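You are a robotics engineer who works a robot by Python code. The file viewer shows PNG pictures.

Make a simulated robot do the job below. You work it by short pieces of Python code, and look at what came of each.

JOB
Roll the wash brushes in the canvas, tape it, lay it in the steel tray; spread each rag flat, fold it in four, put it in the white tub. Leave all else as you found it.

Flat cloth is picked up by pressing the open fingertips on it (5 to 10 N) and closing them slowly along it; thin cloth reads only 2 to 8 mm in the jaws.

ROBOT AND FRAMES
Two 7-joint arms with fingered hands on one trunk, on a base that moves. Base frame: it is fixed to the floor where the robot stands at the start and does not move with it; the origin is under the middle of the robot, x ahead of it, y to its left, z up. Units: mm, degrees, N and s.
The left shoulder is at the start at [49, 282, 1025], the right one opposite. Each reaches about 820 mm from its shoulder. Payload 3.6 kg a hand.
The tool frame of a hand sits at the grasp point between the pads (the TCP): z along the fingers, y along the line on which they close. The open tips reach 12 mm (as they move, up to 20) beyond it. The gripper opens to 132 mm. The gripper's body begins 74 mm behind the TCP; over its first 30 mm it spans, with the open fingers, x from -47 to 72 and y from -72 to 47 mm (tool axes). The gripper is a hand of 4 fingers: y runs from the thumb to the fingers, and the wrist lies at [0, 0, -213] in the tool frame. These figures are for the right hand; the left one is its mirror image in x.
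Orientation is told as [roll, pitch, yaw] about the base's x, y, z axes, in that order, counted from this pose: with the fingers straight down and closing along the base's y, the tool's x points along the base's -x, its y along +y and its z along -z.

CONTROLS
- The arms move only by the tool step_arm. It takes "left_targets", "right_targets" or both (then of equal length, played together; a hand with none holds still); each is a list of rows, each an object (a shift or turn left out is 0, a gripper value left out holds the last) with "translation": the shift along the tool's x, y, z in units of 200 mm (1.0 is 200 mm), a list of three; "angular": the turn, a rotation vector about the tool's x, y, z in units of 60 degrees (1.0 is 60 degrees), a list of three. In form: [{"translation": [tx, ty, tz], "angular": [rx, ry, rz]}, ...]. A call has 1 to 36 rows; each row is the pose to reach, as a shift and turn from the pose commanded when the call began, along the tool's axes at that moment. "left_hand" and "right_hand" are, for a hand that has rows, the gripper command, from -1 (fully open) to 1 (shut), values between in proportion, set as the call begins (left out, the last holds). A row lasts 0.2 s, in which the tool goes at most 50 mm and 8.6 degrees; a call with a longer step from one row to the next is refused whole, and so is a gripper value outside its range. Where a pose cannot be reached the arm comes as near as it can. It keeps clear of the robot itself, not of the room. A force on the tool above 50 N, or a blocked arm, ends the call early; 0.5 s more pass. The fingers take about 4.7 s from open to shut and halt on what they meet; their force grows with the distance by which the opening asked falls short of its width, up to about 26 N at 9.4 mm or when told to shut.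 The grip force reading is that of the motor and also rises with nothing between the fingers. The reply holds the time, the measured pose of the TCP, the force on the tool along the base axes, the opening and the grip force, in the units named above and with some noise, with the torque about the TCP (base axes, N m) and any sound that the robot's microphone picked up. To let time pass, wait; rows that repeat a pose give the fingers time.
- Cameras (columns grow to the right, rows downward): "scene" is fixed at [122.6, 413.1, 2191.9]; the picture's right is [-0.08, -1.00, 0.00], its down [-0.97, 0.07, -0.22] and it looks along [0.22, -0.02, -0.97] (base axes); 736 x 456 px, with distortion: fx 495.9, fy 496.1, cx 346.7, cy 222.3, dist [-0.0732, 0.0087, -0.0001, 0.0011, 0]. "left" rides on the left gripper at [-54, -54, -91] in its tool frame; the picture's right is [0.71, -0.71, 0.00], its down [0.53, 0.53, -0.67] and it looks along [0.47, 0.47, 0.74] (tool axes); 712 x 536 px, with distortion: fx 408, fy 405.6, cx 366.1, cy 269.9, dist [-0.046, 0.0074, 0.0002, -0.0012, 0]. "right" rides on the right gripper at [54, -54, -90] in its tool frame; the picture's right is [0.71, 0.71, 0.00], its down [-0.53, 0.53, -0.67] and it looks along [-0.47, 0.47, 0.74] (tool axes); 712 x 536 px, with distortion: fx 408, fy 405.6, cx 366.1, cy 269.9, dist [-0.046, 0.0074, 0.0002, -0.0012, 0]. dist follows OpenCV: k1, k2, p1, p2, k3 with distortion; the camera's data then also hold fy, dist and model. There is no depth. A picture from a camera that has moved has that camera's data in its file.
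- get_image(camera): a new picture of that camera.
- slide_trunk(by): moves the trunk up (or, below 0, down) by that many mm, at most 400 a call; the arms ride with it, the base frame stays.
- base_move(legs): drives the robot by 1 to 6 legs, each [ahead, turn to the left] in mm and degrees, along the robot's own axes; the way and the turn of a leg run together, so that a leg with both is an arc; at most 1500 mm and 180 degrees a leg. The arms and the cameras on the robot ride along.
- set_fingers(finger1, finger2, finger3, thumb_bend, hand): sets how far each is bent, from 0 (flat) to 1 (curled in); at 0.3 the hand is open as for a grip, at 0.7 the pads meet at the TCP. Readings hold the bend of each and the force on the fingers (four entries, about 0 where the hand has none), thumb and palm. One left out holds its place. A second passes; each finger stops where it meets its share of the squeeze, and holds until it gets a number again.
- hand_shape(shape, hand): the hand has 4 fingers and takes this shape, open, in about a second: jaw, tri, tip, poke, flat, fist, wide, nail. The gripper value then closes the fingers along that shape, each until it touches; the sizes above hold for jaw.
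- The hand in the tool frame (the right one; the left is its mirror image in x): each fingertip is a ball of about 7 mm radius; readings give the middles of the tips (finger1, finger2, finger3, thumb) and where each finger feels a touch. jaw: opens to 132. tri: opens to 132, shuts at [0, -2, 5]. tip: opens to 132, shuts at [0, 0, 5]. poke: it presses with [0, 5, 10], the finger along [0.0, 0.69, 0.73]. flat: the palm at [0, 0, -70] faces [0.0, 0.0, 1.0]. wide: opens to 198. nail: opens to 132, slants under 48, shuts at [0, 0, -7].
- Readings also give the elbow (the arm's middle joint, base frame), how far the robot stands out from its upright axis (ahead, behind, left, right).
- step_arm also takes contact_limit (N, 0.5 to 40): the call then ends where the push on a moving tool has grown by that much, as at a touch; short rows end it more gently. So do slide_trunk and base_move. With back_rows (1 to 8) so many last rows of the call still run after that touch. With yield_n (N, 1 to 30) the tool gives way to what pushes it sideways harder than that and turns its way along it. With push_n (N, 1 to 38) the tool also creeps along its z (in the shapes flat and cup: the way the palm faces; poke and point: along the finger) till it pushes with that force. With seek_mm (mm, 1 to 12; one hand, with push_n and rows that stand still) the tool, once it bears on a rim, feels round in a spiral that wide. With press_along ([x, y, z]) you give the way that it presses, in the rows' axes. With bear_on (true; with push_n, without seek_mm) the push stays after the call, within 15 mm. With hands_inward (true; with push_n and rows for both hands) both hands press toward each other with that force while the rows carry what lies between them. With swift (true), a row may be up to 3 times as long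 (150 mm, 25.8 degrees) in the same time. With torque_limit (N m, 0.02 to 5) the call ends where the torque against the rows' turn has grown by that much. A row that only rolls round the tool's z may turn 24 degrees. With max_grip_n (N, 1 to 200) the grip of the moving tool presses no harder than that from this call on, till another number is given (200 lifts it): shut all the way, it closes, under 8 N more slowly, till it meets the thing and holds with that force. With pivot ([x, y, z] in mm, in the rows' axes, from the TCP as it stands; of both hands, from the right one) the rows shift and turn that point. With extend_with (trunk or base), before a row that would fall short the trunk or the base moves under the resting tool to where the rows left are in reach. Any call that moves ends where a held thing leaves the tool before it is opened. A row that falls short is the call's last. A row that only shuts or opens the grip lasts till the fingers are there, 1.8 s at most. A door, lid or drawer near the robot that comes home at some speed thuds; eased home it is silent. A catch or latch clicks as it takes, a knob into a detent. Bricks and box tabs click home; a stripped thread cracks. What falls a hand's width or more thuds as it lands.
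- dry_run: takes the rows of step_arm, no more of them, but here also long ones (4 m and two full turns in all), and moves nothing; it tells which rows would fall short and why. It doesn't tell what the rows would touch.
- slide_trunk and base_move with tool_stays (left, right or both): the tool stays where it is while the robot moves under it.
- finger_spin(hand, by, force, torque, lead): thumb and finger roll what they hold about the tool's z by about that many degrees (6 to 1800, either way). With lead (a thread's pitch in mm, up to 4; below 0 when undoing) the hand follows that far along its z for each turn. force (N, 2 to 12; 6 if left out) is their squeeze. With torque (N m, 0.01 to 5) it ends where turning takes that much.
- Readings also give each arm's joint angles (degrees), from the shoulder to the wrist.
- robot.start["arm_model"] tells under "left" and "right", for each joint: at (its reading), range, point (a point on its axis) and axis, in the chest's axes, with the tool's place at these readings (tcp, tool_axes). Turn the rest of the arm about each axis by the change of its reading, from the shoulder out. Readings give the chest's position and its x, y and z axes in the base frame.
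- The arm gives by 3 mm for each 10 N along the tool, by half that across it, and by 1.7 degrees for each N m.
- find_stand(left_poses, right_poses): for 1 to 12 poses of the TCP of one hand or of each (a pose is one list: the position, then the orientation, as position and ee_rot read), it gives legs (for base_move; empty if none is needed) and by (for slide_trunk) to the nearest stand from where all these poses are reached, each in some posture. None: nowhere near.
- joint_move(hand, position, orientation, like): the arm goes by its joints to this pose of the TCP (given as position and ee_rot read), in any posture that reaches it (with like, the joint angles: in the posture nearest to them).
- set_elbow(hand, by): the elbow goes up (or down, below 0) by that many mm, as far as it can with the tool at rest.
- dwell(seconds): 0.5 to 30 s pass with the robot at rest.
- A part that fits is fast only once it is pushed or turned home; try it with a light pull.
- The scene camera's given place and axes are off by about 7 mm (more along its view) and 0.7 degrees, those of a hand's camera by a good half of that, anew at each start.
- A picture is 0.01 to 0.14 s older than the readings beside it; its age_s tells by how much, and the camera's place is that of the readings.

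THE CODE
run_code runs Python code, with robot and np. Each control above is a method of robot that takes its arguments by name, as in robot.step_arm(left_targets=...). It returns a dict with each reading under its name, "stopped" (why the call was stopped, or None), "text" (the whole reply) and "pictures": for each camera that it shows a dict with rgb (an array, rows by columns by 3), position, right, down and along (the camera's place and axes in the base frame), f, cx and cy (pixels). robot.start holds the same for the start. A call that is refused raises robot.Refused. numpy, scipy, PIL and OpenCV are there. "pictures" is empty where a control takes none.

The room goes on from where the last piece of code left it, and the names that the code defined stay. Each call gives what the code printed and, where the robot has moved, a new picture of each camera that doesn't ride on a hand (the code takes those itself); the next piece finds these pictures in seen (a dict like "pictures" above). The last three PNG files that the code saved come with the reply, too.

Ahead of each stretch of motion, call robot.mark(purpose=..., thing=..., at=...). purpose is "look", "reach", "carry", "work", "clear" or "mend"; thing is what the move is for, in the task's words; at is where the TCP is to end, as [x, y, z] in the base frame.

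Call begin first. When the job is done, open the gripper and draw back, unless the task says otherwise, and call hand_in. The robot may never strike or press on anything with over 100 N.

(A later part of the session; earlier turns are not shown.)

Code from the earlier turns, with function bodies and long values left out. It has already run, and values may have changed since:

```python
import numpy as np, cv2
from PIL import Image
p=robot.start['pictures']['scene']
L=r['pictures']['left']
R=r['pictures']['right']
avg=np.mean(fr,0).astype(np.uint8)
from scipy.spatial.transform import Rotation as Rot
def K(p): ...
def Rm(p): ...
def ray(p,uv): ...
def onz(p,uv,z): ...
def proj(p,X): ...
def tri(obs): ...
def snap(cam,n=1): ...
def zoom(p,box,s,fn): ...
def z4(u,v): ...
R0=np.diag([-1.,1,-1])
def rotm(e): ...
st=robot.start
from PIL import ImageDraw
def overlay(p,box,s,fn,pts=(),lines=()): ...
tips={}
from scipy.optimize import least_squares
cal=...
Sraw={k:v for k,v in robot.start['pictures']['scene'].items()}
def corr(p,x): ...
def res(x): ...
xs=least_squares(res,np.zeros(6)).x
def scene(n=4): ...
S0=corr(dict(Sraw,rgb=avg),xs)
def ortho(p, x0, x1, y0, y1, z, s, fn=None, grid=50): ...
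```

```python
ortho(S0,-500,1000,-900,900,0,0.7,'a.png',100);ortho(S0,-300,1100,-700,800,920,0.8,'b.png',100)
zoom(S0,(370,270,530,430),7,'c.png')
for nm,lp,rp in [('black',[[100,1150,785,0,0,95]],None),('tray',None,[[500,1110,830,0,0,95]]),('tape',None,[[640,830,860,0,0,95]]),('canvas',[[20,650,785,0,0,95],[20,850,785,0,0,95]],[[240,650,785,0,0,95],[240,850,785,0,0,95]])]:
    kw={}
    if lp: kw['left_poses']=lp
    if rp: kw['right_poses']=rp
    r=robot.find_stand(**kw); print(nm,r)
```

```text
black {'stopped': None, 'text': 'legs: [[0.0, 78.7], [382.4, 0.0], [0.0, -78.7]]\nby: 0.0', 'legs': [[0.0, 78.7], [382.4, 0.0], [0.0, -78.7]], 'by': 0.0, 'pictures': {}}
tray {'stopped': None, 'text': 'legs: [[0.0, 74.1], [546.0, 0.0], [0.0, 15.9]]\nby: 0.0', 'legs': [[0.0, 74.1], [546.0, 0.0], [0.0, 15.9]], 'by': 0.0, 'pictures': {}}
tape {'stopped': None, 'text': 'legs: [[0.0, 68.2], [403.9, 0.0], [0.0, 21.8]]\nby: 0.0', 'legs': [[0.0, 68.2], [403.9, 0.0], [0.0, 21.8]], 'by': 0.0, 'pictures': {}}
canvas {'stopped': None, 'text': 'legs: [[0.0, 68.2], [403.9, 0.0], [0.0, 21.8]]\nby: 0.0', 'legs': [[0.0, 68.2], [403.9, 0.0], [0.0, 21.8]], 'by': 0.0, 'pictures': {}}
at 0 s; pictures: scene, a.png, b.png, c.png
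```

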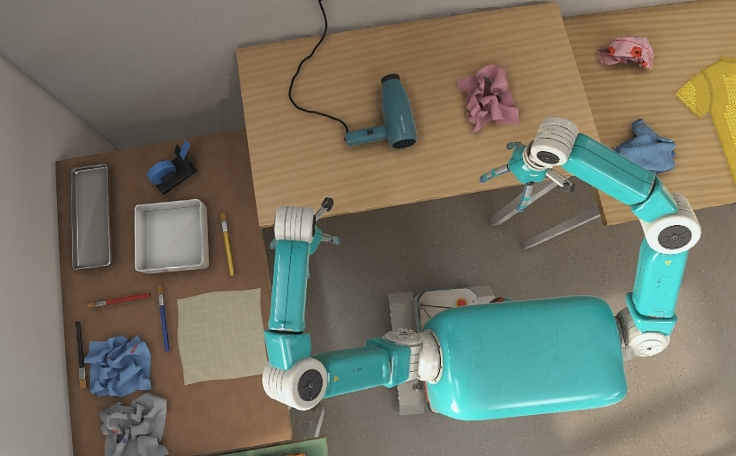

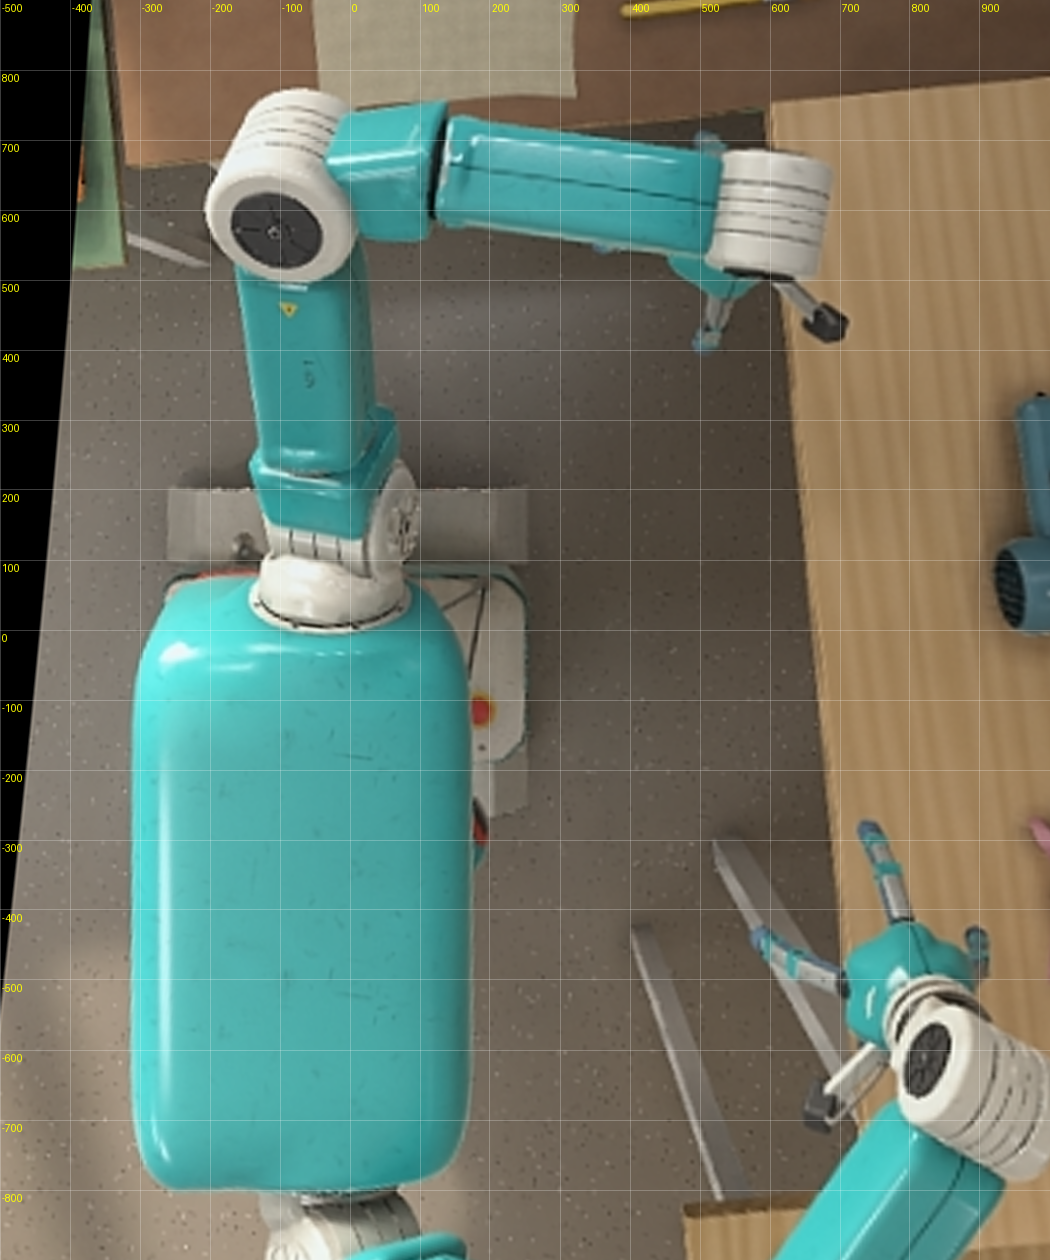

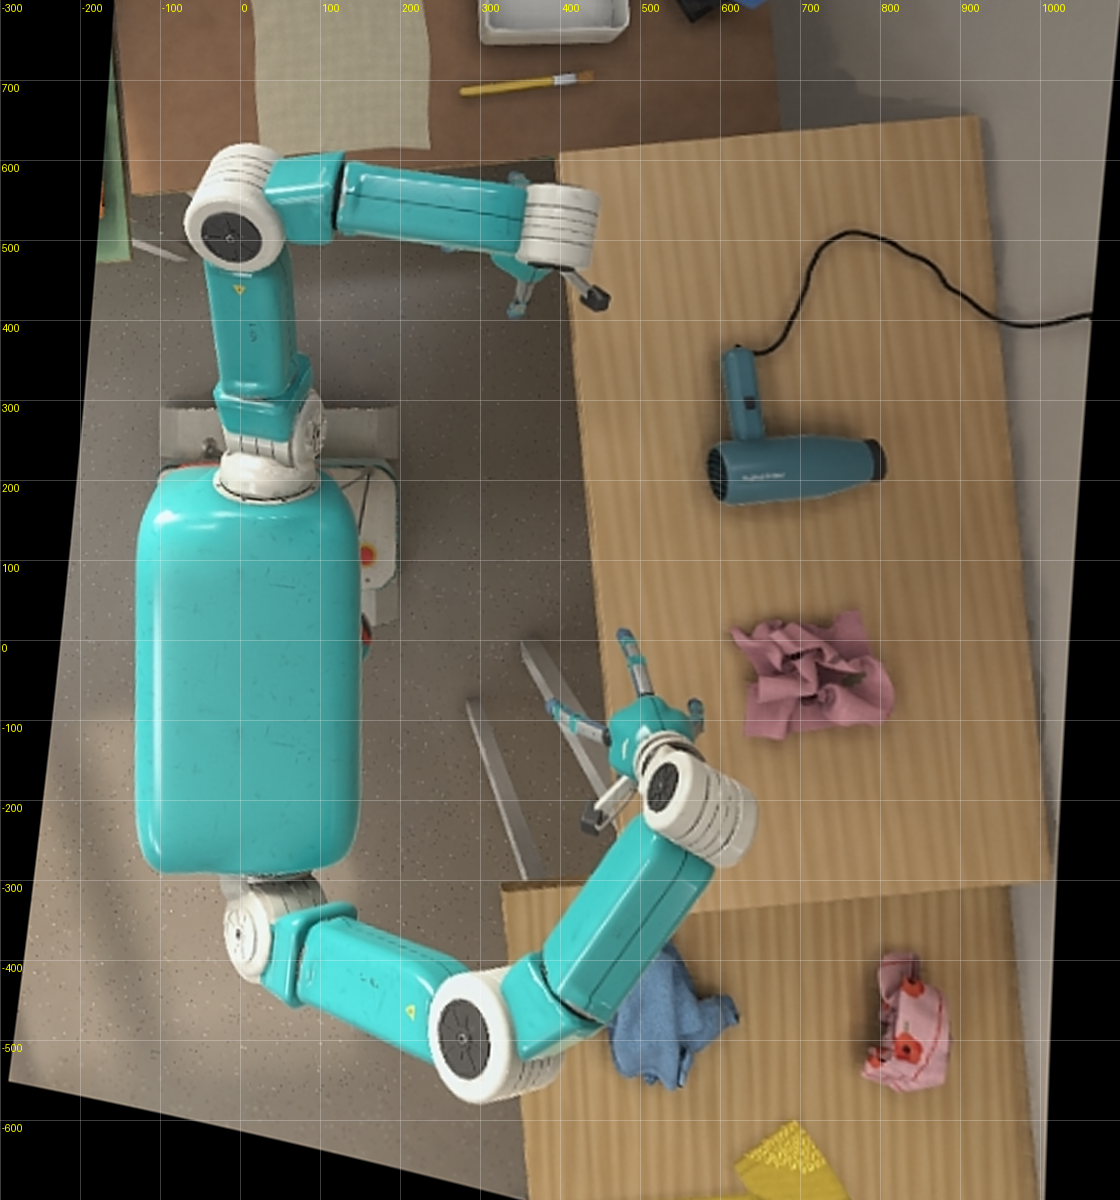

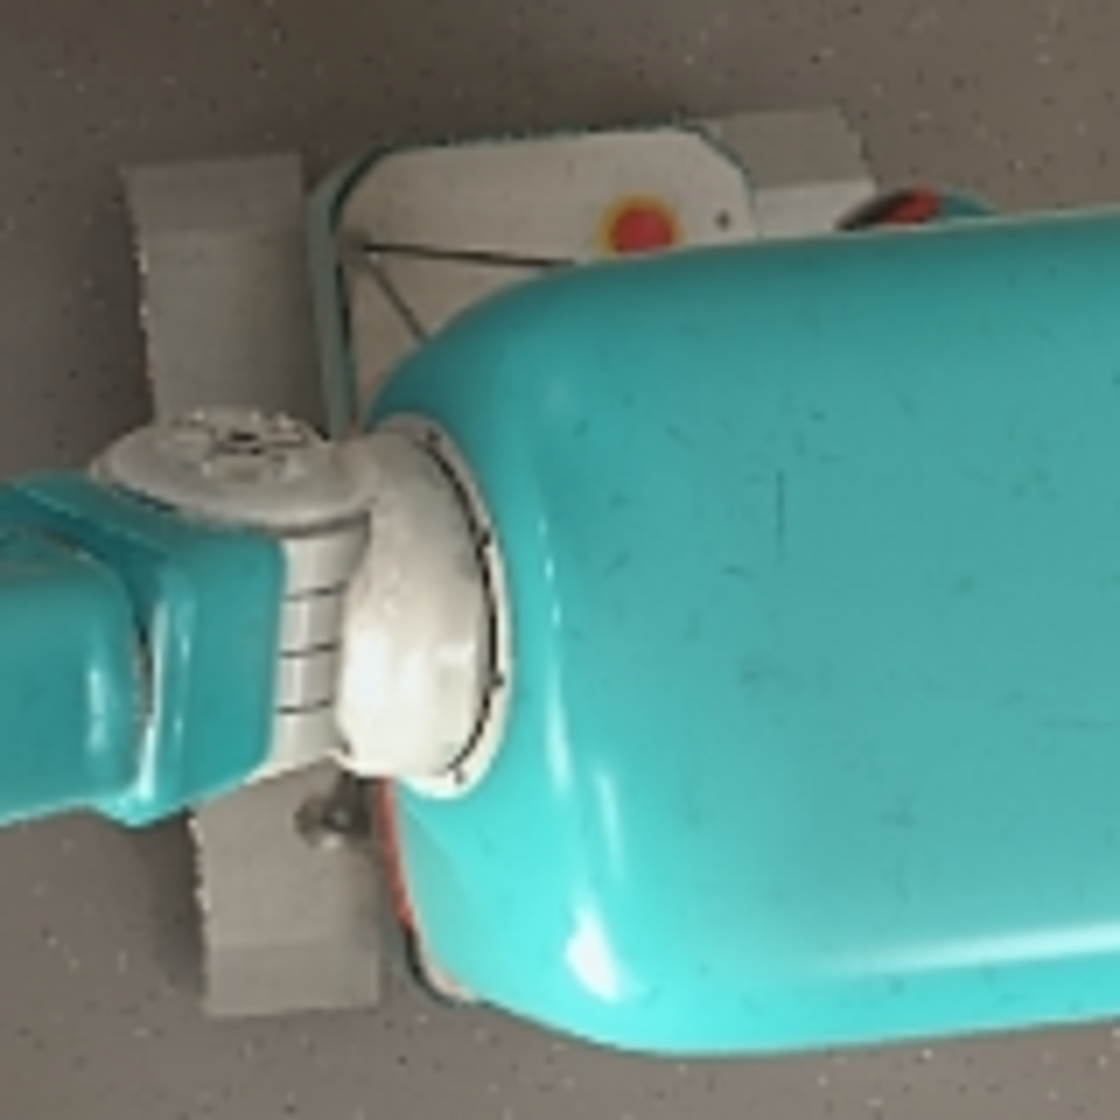

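```python
AM=robot.start['arm_model']
def fk(h,q):
    m=AM[h]; Rr=np.eye(3); t=np.zeros(3); pts=[]
    for i in range(7):
        a=np.array(m['axis'][i]); a=a/np.linalg.norm(a); pp=np.array(m['point'][i])
        pts.append(Rr@pp+t)
        Ri=Rot.from_rotvec(a*np.radians(q[i]-m['at'][i])).as_matrix()
        t=t+Rr@(pp-Ri@pp); Rr=Rr@Ri
    return Rr@np.array(m['tcp'])+t, Rr@np.array(m['tool_axes']).T, np.array(pts)
def chest(x,y,hd,dz=0,pitch=5.46):
    Rz=Rot.from_euler('z',hd,degrees=True).as_matrix()
    return np.array([x,y,0])+Rz@np.array([20,0,1024+dz]), Rz@Rot.from_euler('y',pitch,degrees=True).as_matrix()
def ik(h,C,P,Rt,q0):
    cp,cR=C; lo,hi=np.array(AM[h]['range']).T; q0=np.clip(np.array(q0,float),lo+3,hi-3)
    def f(q):
        p_,R_,_=fk(h,q)
        return np.concatenate([cp+cR@p_-P,Rot.from_matrix(cR@R_@Rt.T).as_rotvec()*300,(q-q0)*0.005])
    s=least_squares(f,q0,bounds=(lo+2,hi-2))
    return s.x, np.linalg.norm(s.fun[:6]), cp+cR@fk(h,s.x)[2][3]
qL=st['left_joint angles'];qR=st['right_joint angles']
print(fk('left',qL)[0],fk('left',qL)[1])
def test(h,C,P,e,q0=None):
    q,err,el=ik(h,C,np.array(P,float),rotm(e),q0 if q0 is not None else (qL if h=='left' else qR)); print(h,P,e,'err %.1f'%err,q.round(),'elb',el.round()); return q
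for stand in [(70,350,40),(90,350,50),(100,360,45)]:
    C=chest(*stand); print(stand)
    for yaw in(5,185):
        test('left',C,[115,1153,783],[0,0,yaw])
    test('left',C,[243,1035,783],[0,0,95])
for stand in [(110,320,95),(110,400,95)]:
    C=chest(*stand,dz=50); print(stand)
    test('left',C,[60,640,785],[0,0,185]);test('right',C,[200,645,785],[0,0,5])
    test('left',C,[60,860,785],[0,0,185]);test('right',C,[200,865,785],[0,0,5])
    test('right',C,[243,1030,783],[0,0,95]);test('right',C,[375,722,783],[0,0,5]);test('right',C,[650,830,860],[0,0,35]);test('right',C,[500,1120,810],[20,0,5])
```

```text
[287.8 483.5  84.6] [[-1.  -0.   0.1]
 [-0.   1.   0. ]
 [-0.1  0.  -1. ]]
(70, 350, 40)
left [115, 1153, 783] [0, 0, 5] err 0.0 [  66.   65.  -51.   42.  -98.   89. -135.] elb [ -46.  913. 1004.]
left [115, 1153, 783] [0, 0, 185] err 70.2 [-64. 145.  27.  66. -35.  52.  42.] elb [ -70.  869. 1150.]
left [243, 1035, 783] [0, 0, 95] err 80.5 [-64. 145.  47.  84. -56.  52. -18.] elb [ -63.  866. 1156.]
(90, 350, 50)
left [115, 1153, 783] [0, 0, 5] err 8.2 [  84.   43.  -84.   11.  -76.   84. -150.] elb [  18.  870. 1017.]
left [115, 1153, 783] [0, 0, 185] err 121.2 [-64. 145.  41.  73. -48.  50.  48.] elb [-132.  836. 1154.]
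left [243, 1035, 783] [0, 0, 95] err 138.4 [-64. 145.  54.  90. -62.  50. -17.] elb [-128.  834. 1159.]
(100, 360, 45)
left [115, 1153, 783] [0, 0, 5] err 0.0 [  69.   61.  -53.   42.  -99.   90. -136.] elb [ -43.  910. 1003.]
left [115, 1153, 783] [0, 0, 185] err 79.1 [-64. 145.  33.  69. -41.  52.  44.] elb [ -82.  864. 1151.]
left [243, 1035, 783] [0, 0, 95] err 91.6 [-64. 145.  50.  87. -59.  52. -17.] elb [ -76.  862. 1157.]
(110, 320, 95)
left [60, 640, 785] [0, 0, 185] err 191.3 [-64. 145.  68. 139. -87.  44.  87.] elb [-383.  509. 1215.]
right [200, 645, 785] [0, 0, 5] err 0.0 [  97.   43. -101.  128.   80.  -64.  105.] elb [ 450.  708. 1128.]
left [60, 860, 785] [0, 0, 185] err 273.8 [-64. 145.  67. 119. -78.  40.  65.] elb [-383.  509. 1214.]
right [200, 865, 785] [0, 0, 5] err 0.0 [ 117.   24. -140.   77.  146.  -42.   38.] elb [ 332.  699. 1194.]
right [243, 1030, 783] [0, 0, 95] err 36.1 [ 89.  15. -91.  11. 106. -76. -77.] elb [ 314.  707. 1043.]
right [375, 722, 783] [0, 0, 5] err 0.0 [ 103.   72. -121.  124.   87.  -51.   68.] elb [ 581.  630. 1177.]
right [650, 830, 860] [0, 0, 35] err 0.0 [ 108.   87. -130.   77.  121.  -63.  -34.] elb [ 631.  566. 1189.]
right [500, 1120, 810] [20, 0, 5] err 48.2 [ 83.  37. -91.  11. 113. -56. -12.] elb [ 440.  710. 1047.]
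(110, 400, 95)
left [60, 640, 785] [0, 0, 185] err 181.8 [-64. 145.  68. 142. -82.  45.  86.] elb [-382.  589. 1215.]
right [200, 645, 785] [0, 0, 5] err 0.0 [ 86.  38. -92. 141.  71. -79. 122.] elb [ 441.  791. 1062.]
left [60, 860, 785] [0, 0, 185] err 236.7 [-64. 145.  67. 126. -81.  42.  72.] elb [-383.  589. 1214.]
right [200, 865, 785] [0, 0, 5] err 0.0 [ 127.   22. -145.   99.  146.  -28.   47.] elb [ 313.  756. 1241.]
right [243, 1030, 783] [0, 0, 95] err 0.0 [  97.   29. -113.   49.  122.  -65.  -59.] elb [ 380.  798. 1103.]
right [375, 722, 783] [0, 0, 5] err 0.0 [  93.   79. -111.  141.   73.  -59.   82.] elb [ 617.  682. 1150.]
right [650, 830, 860] [0, 0, 35] err 0.0 [ 114.  104. -131.   97.  107.  -65.  -25.] elb [ 668.  564. 1185.]
right [500, 1120, 810] [20, 0, 5] err 0.0 [  92.   50. -121.   41.  133.  -47.   -2.] elb [ 500.  774. 1105.]
at 0 s; pictures: none, as the robot has not moved
```

```python
rng=np.random.default_rng(0)
def branches(h,C,P,e,n=25):
    cp,cR=C; lo,hi=np.array(AM[h]['range']).T; mid=(lo+hi)/2; half=(hi-lo)/2; Rt=rotm(e); P=np.array(P,float); out=[]
    def f(q):
        p_,R_,_=fk(h,q)
        return np.concatenate([cp+cR@p_-P,Rot.from_matrix(cR@R_@Rt.T).as_rotvec()*300,((q-mid)/half)**3*3])
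    for i in range(n):
        s=least_squares(f,rng.uniform(lo+5,hi-5),bounds=(lo+1,hi-1),max_nfev=60)
        if np.linalg.norm(s.fun[:6])<2 and not any(np.abs(s.x-o[1]).max()<8 for o in out): out.append((round(s.cost,2),s.x,cp+cR@fk(h,s.x)[2][3]))
    out.sort(key=lambda o:o[0]); print(h,P,e)
    for o in out[:4]: print('   ',o[0],o[1].round(),o[2].round())
C=chest(110,320,95,dz=50)
for P in([60,640,785],[60,860,785]):
    for yaw in(5,185): branches('left',C,P,[0,0,yaw],14)
for P in([200,645,785],[200,865,785]):
    for yaw in(5,185): branches('right',C,P,[0,0,yaw],14)
```

```text
left [ 60. 640. 785.] [0, 0, 5]
    0.92 [ 99.  26. -96. 114. -94.  67. -73.] [-204.  668. 1113.]
    1.07 [ 95.  27. -93. 114.  84. -71. 107.] [-212.  668. 1093.]
left [ 60. 640. 785.] [0, 0, 185]
    0.84 [ 96.  27. -93. 114.  84. -70. -73.] [-211.  668. 1097.]
    1.16 [ 98.  26. -96. 114. -95.  68. 107.] [-205.  668. 1110.]
left [ 60. 860. 785.] [0, 0, 5]
    0.91 [ 91.  13. -83.  54.  91. -78.  58.] [-148.  667. 1055.]
    1.39 [  94.   14.  -91.   54.  -81.   74. -122.] [-144.  668. 1071.]
left [ 60. 860. 785.] [0, 0, 185]
    0.81 [ 95.  14. -92.  54. -80.  74.  58.] [-143.  669. 1074.]
    1.47 [  91.   13.  -83.   54.   91.  -78. -122.] [-148.  667. 1055.]
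right [200. 645. 785.] [0, 0, 5]
    1.85 [ 89.  44. -93. 128.  78. -73. 104.] [ 467.  706. 1090.]
    1.86 [  92.   44.  -96.  128. -101.   69.  -76.] [ 462.  707. 1105.]
    2.31 [ 107.   40. -112.  128.   83.  -53.  107.] [ 423.  705. 1173.]
right [200. 645. 785.] [0, 0, 185]
    1.67 [ 90.  44. -94. 128.  78. -71. -76.] [ 465.  707. 1096.]
    2.06 [  91.   44.  -95.  128. -101.   71.  104.] [ 464.  707. 1099.]
right [200. 865. 785.] [0, 0, 5]
    0.67 [ 87.  37. -85.  78.  91. -75.  58.] [ 435.  713. 1070.]
    1.19 [  90.   37.  -91.   78.  -85.   72. -122.] [ 431.  714. 1086.]
right [200. 865. 785.] [0, 0, 185]
    0.62 [ 91.  37. -92.  78. -84.  71.  58.] [ 430.  714. 1089.]
    1.24 [  87.   37.  -86.   78.   91.  -75. -122.] [ 435.  713. 1072.]
at 0 s; pictures: none, as the robot has not moved
```

```python
Lh=snap('left',6); Rh=snap('right',6)
zoom(Lh,(400,0,712,320),4,'a.png'); zoom(Rh,(400,0,712,340),4,'b.png')
print(onz(L,(436,130),0),onz(L,(478,127),0),onz(R,(484,124),0))
print('base',onz(S0,(388,294),150),onz(S0,(399,414),150),onz(S0,(490,286),150))
zoom(Lh,(300,300,712,536),3.5,'c.png')
```

```text
[-131.5  630.3    0. ] [-211.2  535.2    0. ] [456.5 567.7   0. ]
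base [240.8 216.6 150. ] [-231.1  218.5  150. ] [ 238.  -207.5  150. ]
at 0 s; pictures: a.png, b.png, c.png
```

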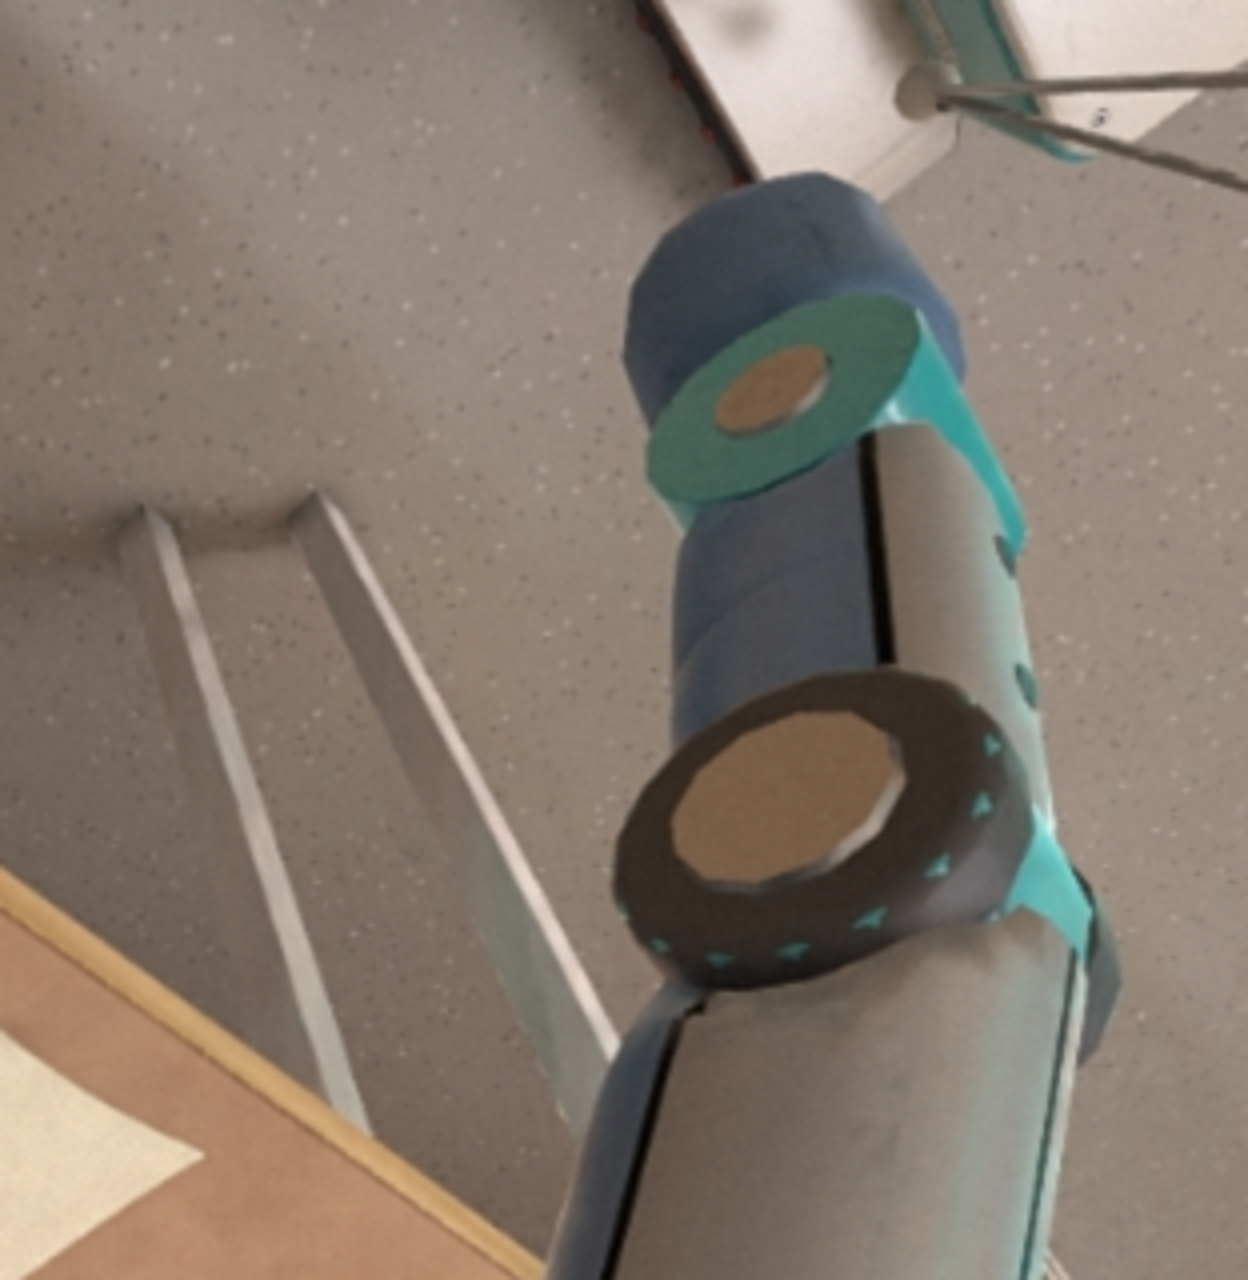

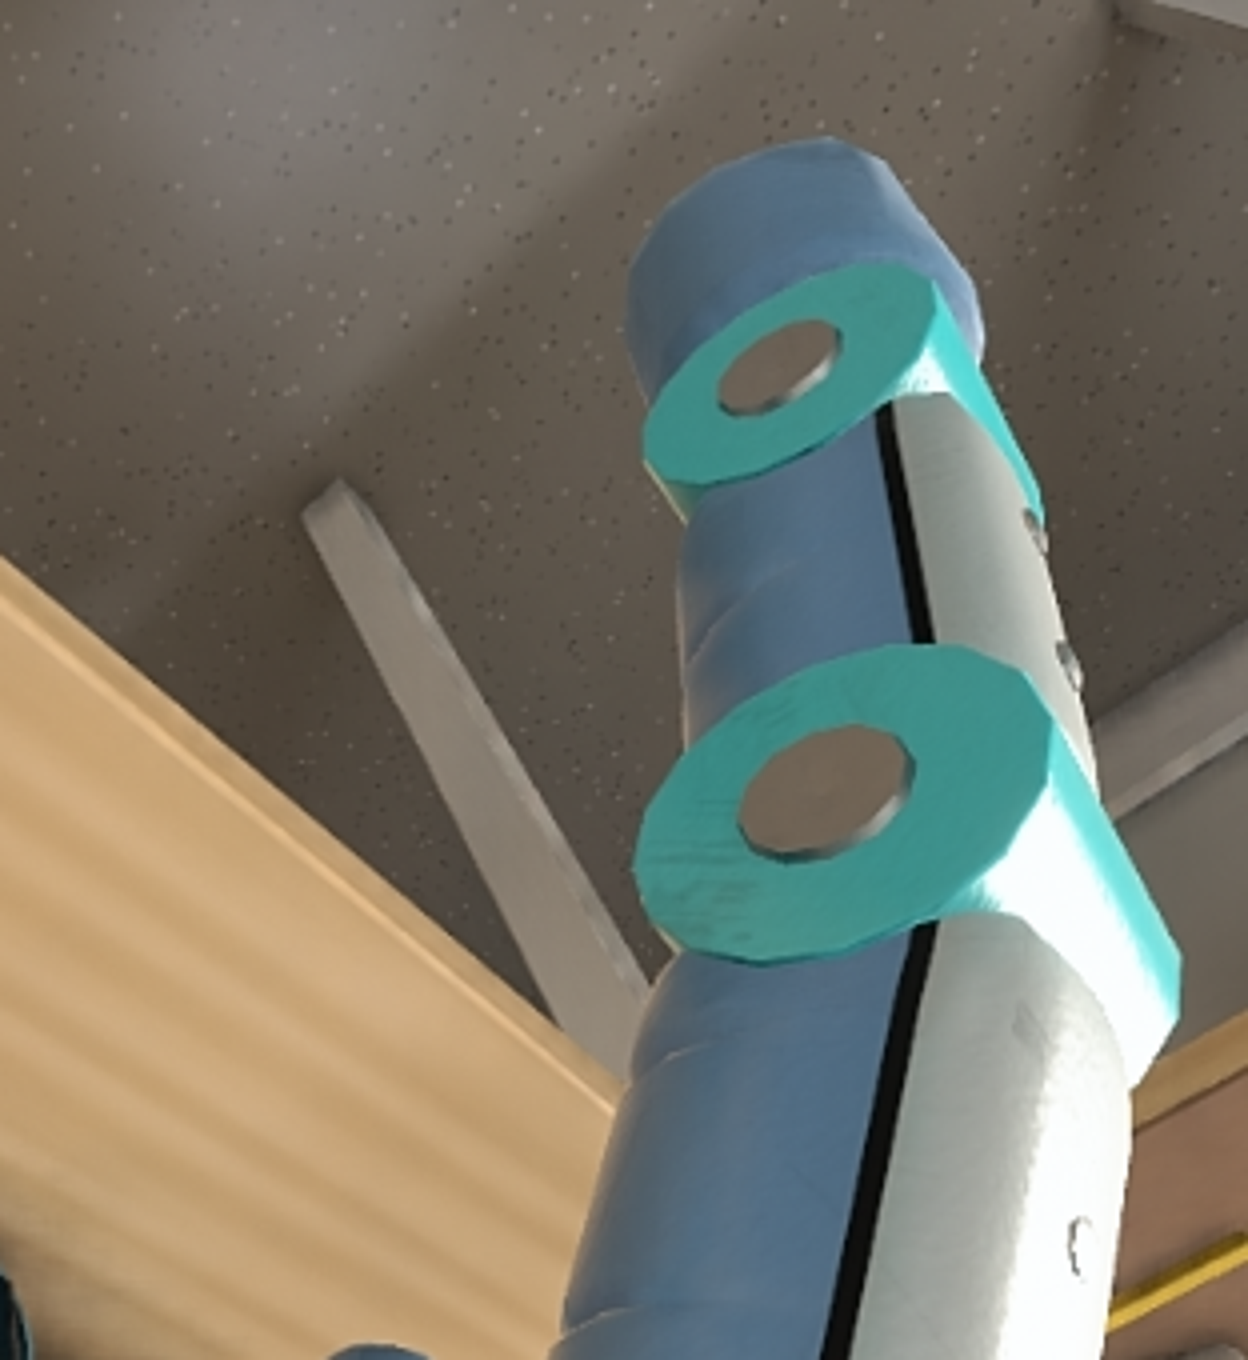

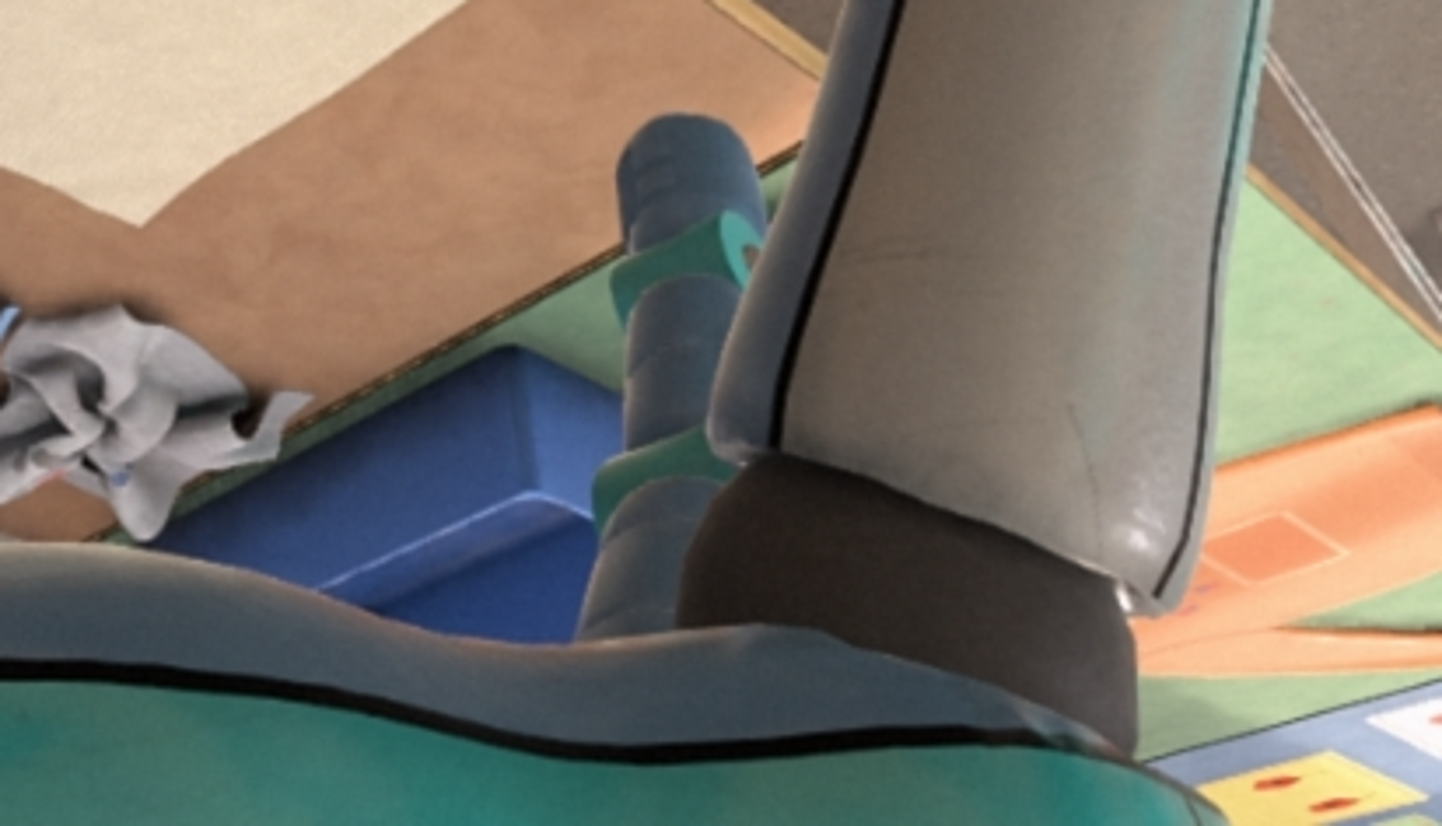

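```python
from scipy.interpolate import PchipInterpolator
from scipy.spatial.transform import Slerp
last=dict(robot.start)
def upd(r,show=True,hands=('left','right')):
    global last
    last.update({k:v for k,v in r.items() if k not in('pictures',)})
    if show:
        print('t',r.get('time'),'stopped:',r.get('stopped'))
        for h in hands:
            if h+'_position' in r: print(' ',h,r[h+'_position'],r[h+'_ee_rot'],'F',r[h+'_wrist_force'],'op',r[h+'_opening'],'gf',r[h+'_gripper_force'],'q',np.round(r[h+'_joint angles']).tolist())
        for ln in r['text'].split('\n'):
            if not ln.startswith(('left_','right_','time','trunk travel','robot x','stands out','chest')): print('  >',ln)
    return r
def pose(h): return np.array(last[h+'_position'],float),rotm(last[h+'_ee_rot'])
def G(w): return float(np.clip(1-2*w/132.,-1,1))
def asR(e): return e if isinstance(e,np.ndarray) and e.shape==(3,3) else rotm(e)
def plan(paths,v=42,w=7.5,ease=True,nmin=1,start=None):
    W={}
    for h,ws in paths.items():
        P0,R0_=pose(h) if not start or h not in start else start[h]; Ps=[P0];Rs=[R0_]
        for x in ws:
            Ps.append(np.array(x[0],float)); Rs.append(Rs[-1] if len(x)<2 or x[1] is None else asR(x[1]))
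        W[h]=(np.array(Ps),Rot.from_matrix(np.array(Rs)))
    n=len(next(iter(W.values()))[0])
    c=[max(max(np.linalg.norm(P[i+1]-P[i])/v,np.degrees((Rr[i+1]*Rr[i].inv()).magnitude())/w,0.05) for P,Rr in W.values()) for i in range(n-1)]
    kn=np.concatenate([[0],np.cumsum(c)]); N=max(nmin,int(np.ceil(kn[-1]+(1 if ease and kn[-1]>1.5 else 0))))
    while True:
        sp=np.ones(N)
        if ease and N>=3: sp[0]=.5; sp[-1]=.5
        s=np.minimum(np.cumsum(sp)/sp.sum()*kn[-1],kn[-1]); out={}; ok=True; ab={}
        for h,(P,Rr) in W.items():
            Pi=PchipInterpolator(kn,P)(s); Ri=Slerp(kn,Rr)(s); Rz=Rr[0].as_matrix()
            dp=np.linalg.norm(np.diff(np.vstack([P[:1],Pi]),axis=0),axis=1).max()
            RR=Rot.concatenate([Rr[0],Ri]); da=np.degrees((RR[1:]*RR[:-1].inv()).magnitude()).max()
            if dp>49 or da>8.5: ok=False
            out[h]=[{'translation':(Rz.T@(Pi[i]-P[0])/200).tolist(),'angular':(np.degrees((Rr[0].inv()*Ri[i]).as_rotvec())/60).tolist()} for i in range(N)]
        if ok: return out
        N+=1
def go(left=None,right=None,lw=None,rw=None,v=42,w=7.5,hold=0,dry=False,show=True,nmin=1,ease=True,**kw):
    paths={h:x for h,x in(('left',left),('right',right)) if x is not None}
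    rows=plan(paths,v,w,ease=ease,nmin=nmin); a={}
    for h in rows: a[h+'_targets']=rows[h]+[rows[h][-1]]*hold
    if dry:
        r=robot.dry_run(**a); print('rows',len(next(iter(a.values()))),r['text']); return r
    if lw is not None: a['left_hand']=G(lw)
    if rw is not None: a['right_hand']=G(rw)
    return upd(robot.step_arm(**a,**kw),show,tuple(paths))
robot.mark(purpose='reach',thing='black wash brush',at=[115,1153,783])
r=upd(robot.base_move(legs=[[0,65.3],[381,0],[0,-20]]))
print(r['robot x, y, heading'],r['stands out'],r['chest position'])
L1=snap('left',3);R1=snap('right',3)
Image.fromarray(L1['rgb']).save('l.png');Image.fromarray(R1['rgb']).save('r.png')
```

```text
t 7.0 stopped: None
  left [52.3, 899.5, 1079.4] [0.2, 0.3, 45.0] F [-0.3, -0.6, 0.2] op 131.9 gf 0.1 q [27.0, 134.0, -9.0, 100.0, -45.0, 97.0, -80.0]
  right [461.1, 628.7, 1149.3] [0.2, -0.2, 45.1] F [0.0, 0.2, -0.1] op 131.9 gf 0.0 q [144.0, 29.0, -97.0, 61.0, 142.0, -100.0, -30.0]
[168.3, 334.8, 44.3] [500.0, 260.0, 580.0, 340.0] [183.2, 347.6, 1024.1]
at 7 s; pictures: scene, l.png, r.png
```

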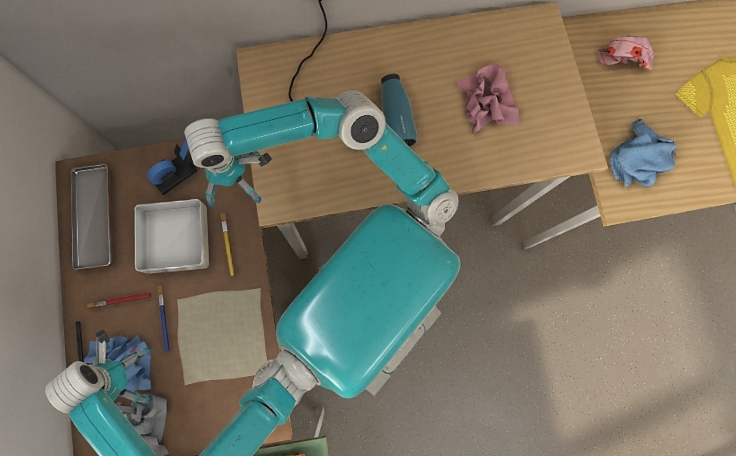

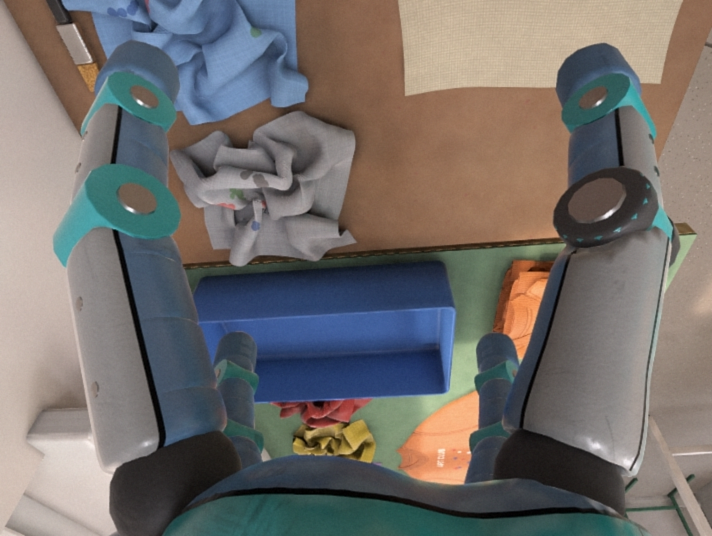

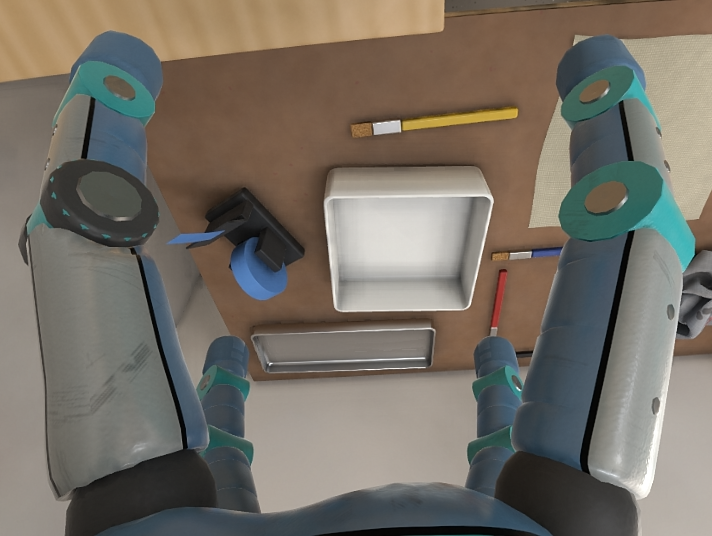

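```python
L1=snap('left',10);R1=snap('right',10);S1=scene(8)
zoom(L1,(250,360,490,490),6,'a.png');zoom(R1,(150,170,320,320),7,'b.png');zoom(R1,(330,85,580,345),5,'c.png')
print(onz(L1,(335,440),790),onz(L1,(322,410),790))
```

```text
[-690.7  961.6  790. ] [-566.8  979.3  790. ]
at 7 s; pictures: a.png, b.png, c.png
```

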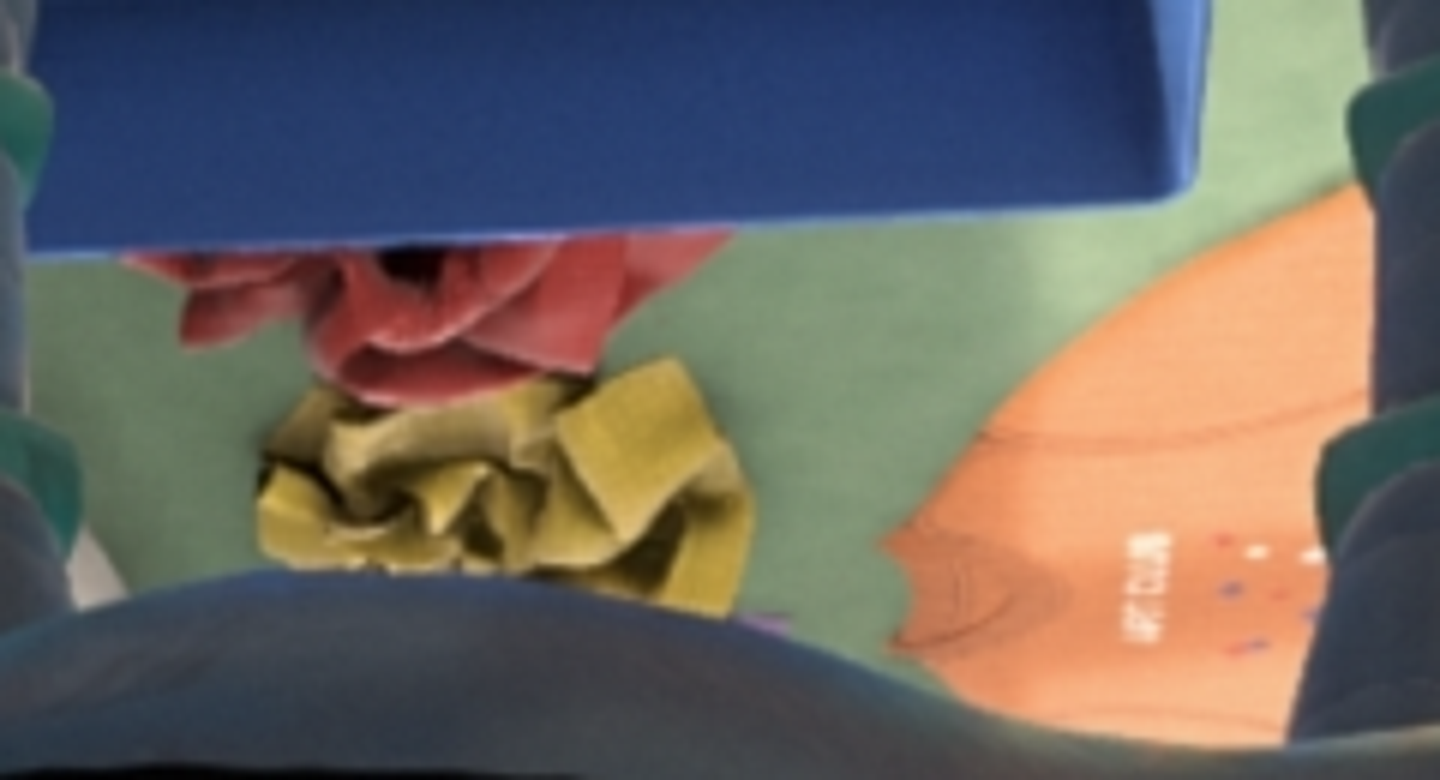

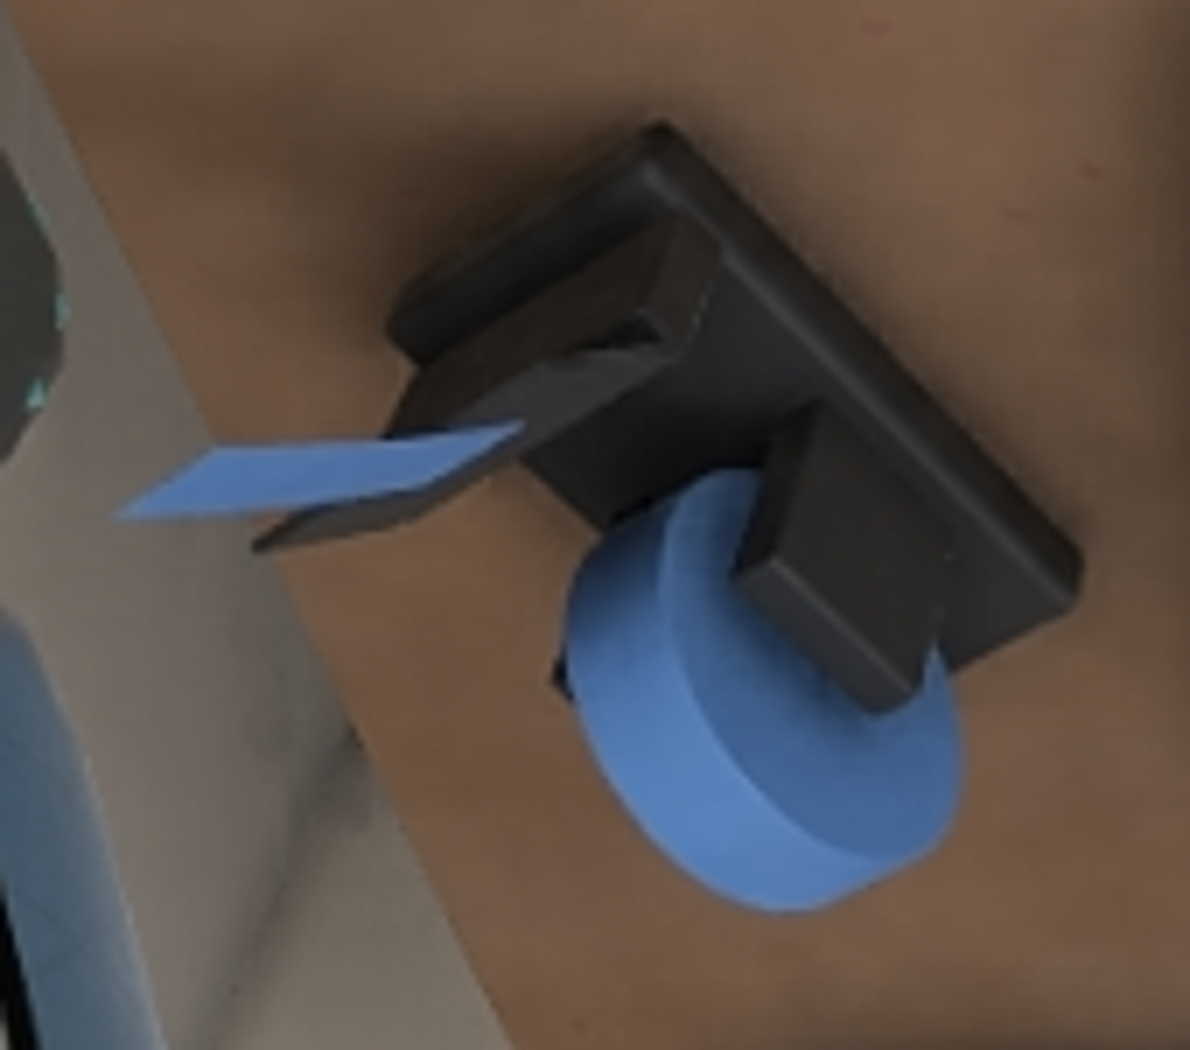

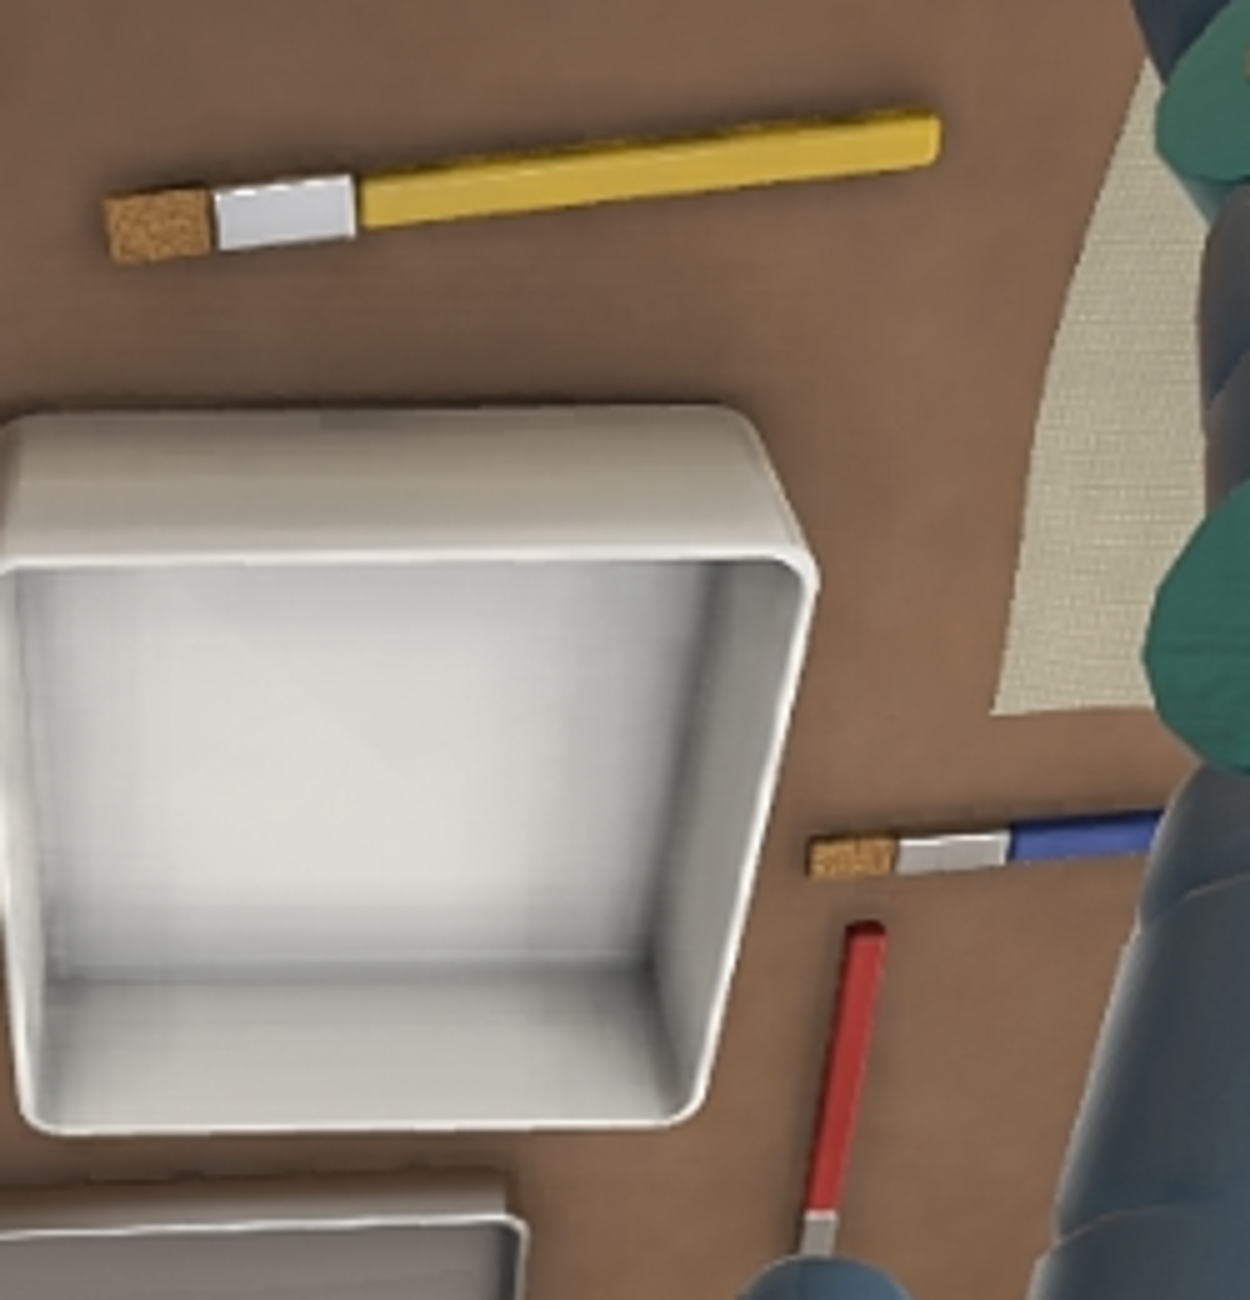

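```python
def tipsw(h,r=None):
    r=r or last
    return [np.array(r[h+'_position'])+rotm(r[h+'_ee_rot'])@np.array(t) for t in r[h+'_fingertips']]
overlay(S1,(180,110,290,220),9,'a.png',tipsw('right'))
ims=[ortho(q,-50,750,580,1260,780,1.1) for q in (S1,R1)]
W=Image.new('RGB',(ims[0].width*2,ims[0].height)); W.paste(ims[0],(0,0));W.paste(ims[1],(ims[0].width,0));W.save('b.png')
ortho(L1,-300,300,520,1300,780,1.5,'c.png')
def zz(box,s): return lambda u,v:((u+.5)/s+box[0]-.5,(v+.5)/s+box[1]-.5)
a=zz((150,170),7); c=zz((330,85),5)
for s_,r_ in [((585,75),(115,518)),((603,97),(215,448)),((577,162),(527,421)),((492,297),(1085,575)),((627,203),(660,122))]:
    print(tri([(S0,z4(*s_)),(R1,a(*r_))]))
for s_,r_ in [((549,717),(992,714)),((767,623),(941,138)),((731,372),(106,230)),((479,662),(808,857)),((441,699),(867,925))]:
    print(tri([(S0,z4(*s_)),(R1,c(*r_))]))
print(tri([(S0,z4(549,717)),(L1,(405,95)),(R1,c(992,714))]), tri([(S0,z4(580,1060)),(L1,(405,95)),(L,(340,364))]))
```

```text
(array([654.3, 796.8, 931.1]), [0.2, 0.2])
(array([637. , 784.7, 931. ]), [0.1, 0.1])
(array([613.8, 819.1, 878.3]), [1.8, 1.8])
(array([541. , 903.5, 813.3]), [2.5, 2.5])
(array([603.3, 802.4, 815. ]), [2.2, 2.2])
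(array([237.4, 875.3, 790.4]), [4.1, 4.1])
(array([290.9, 718.2, 788.7]), [3.3, 3.3])
(array([474.7, 735.6, 801.1]), [4.3, 4.3])
(array([279.5, 922.5, 796.1]), [3.9, 3.9])
(array([255.5, 950.8, 794. ]), [3.8, 3.8])
(array([176. , 857.6, 871. ]), [53.8, 141.5, 92.4]) (array([ -3.6, 860.6, 775.3]), [2.2, 1.6, 1.4])
at 7 s; pictures: a.png, b.png, c.png
```

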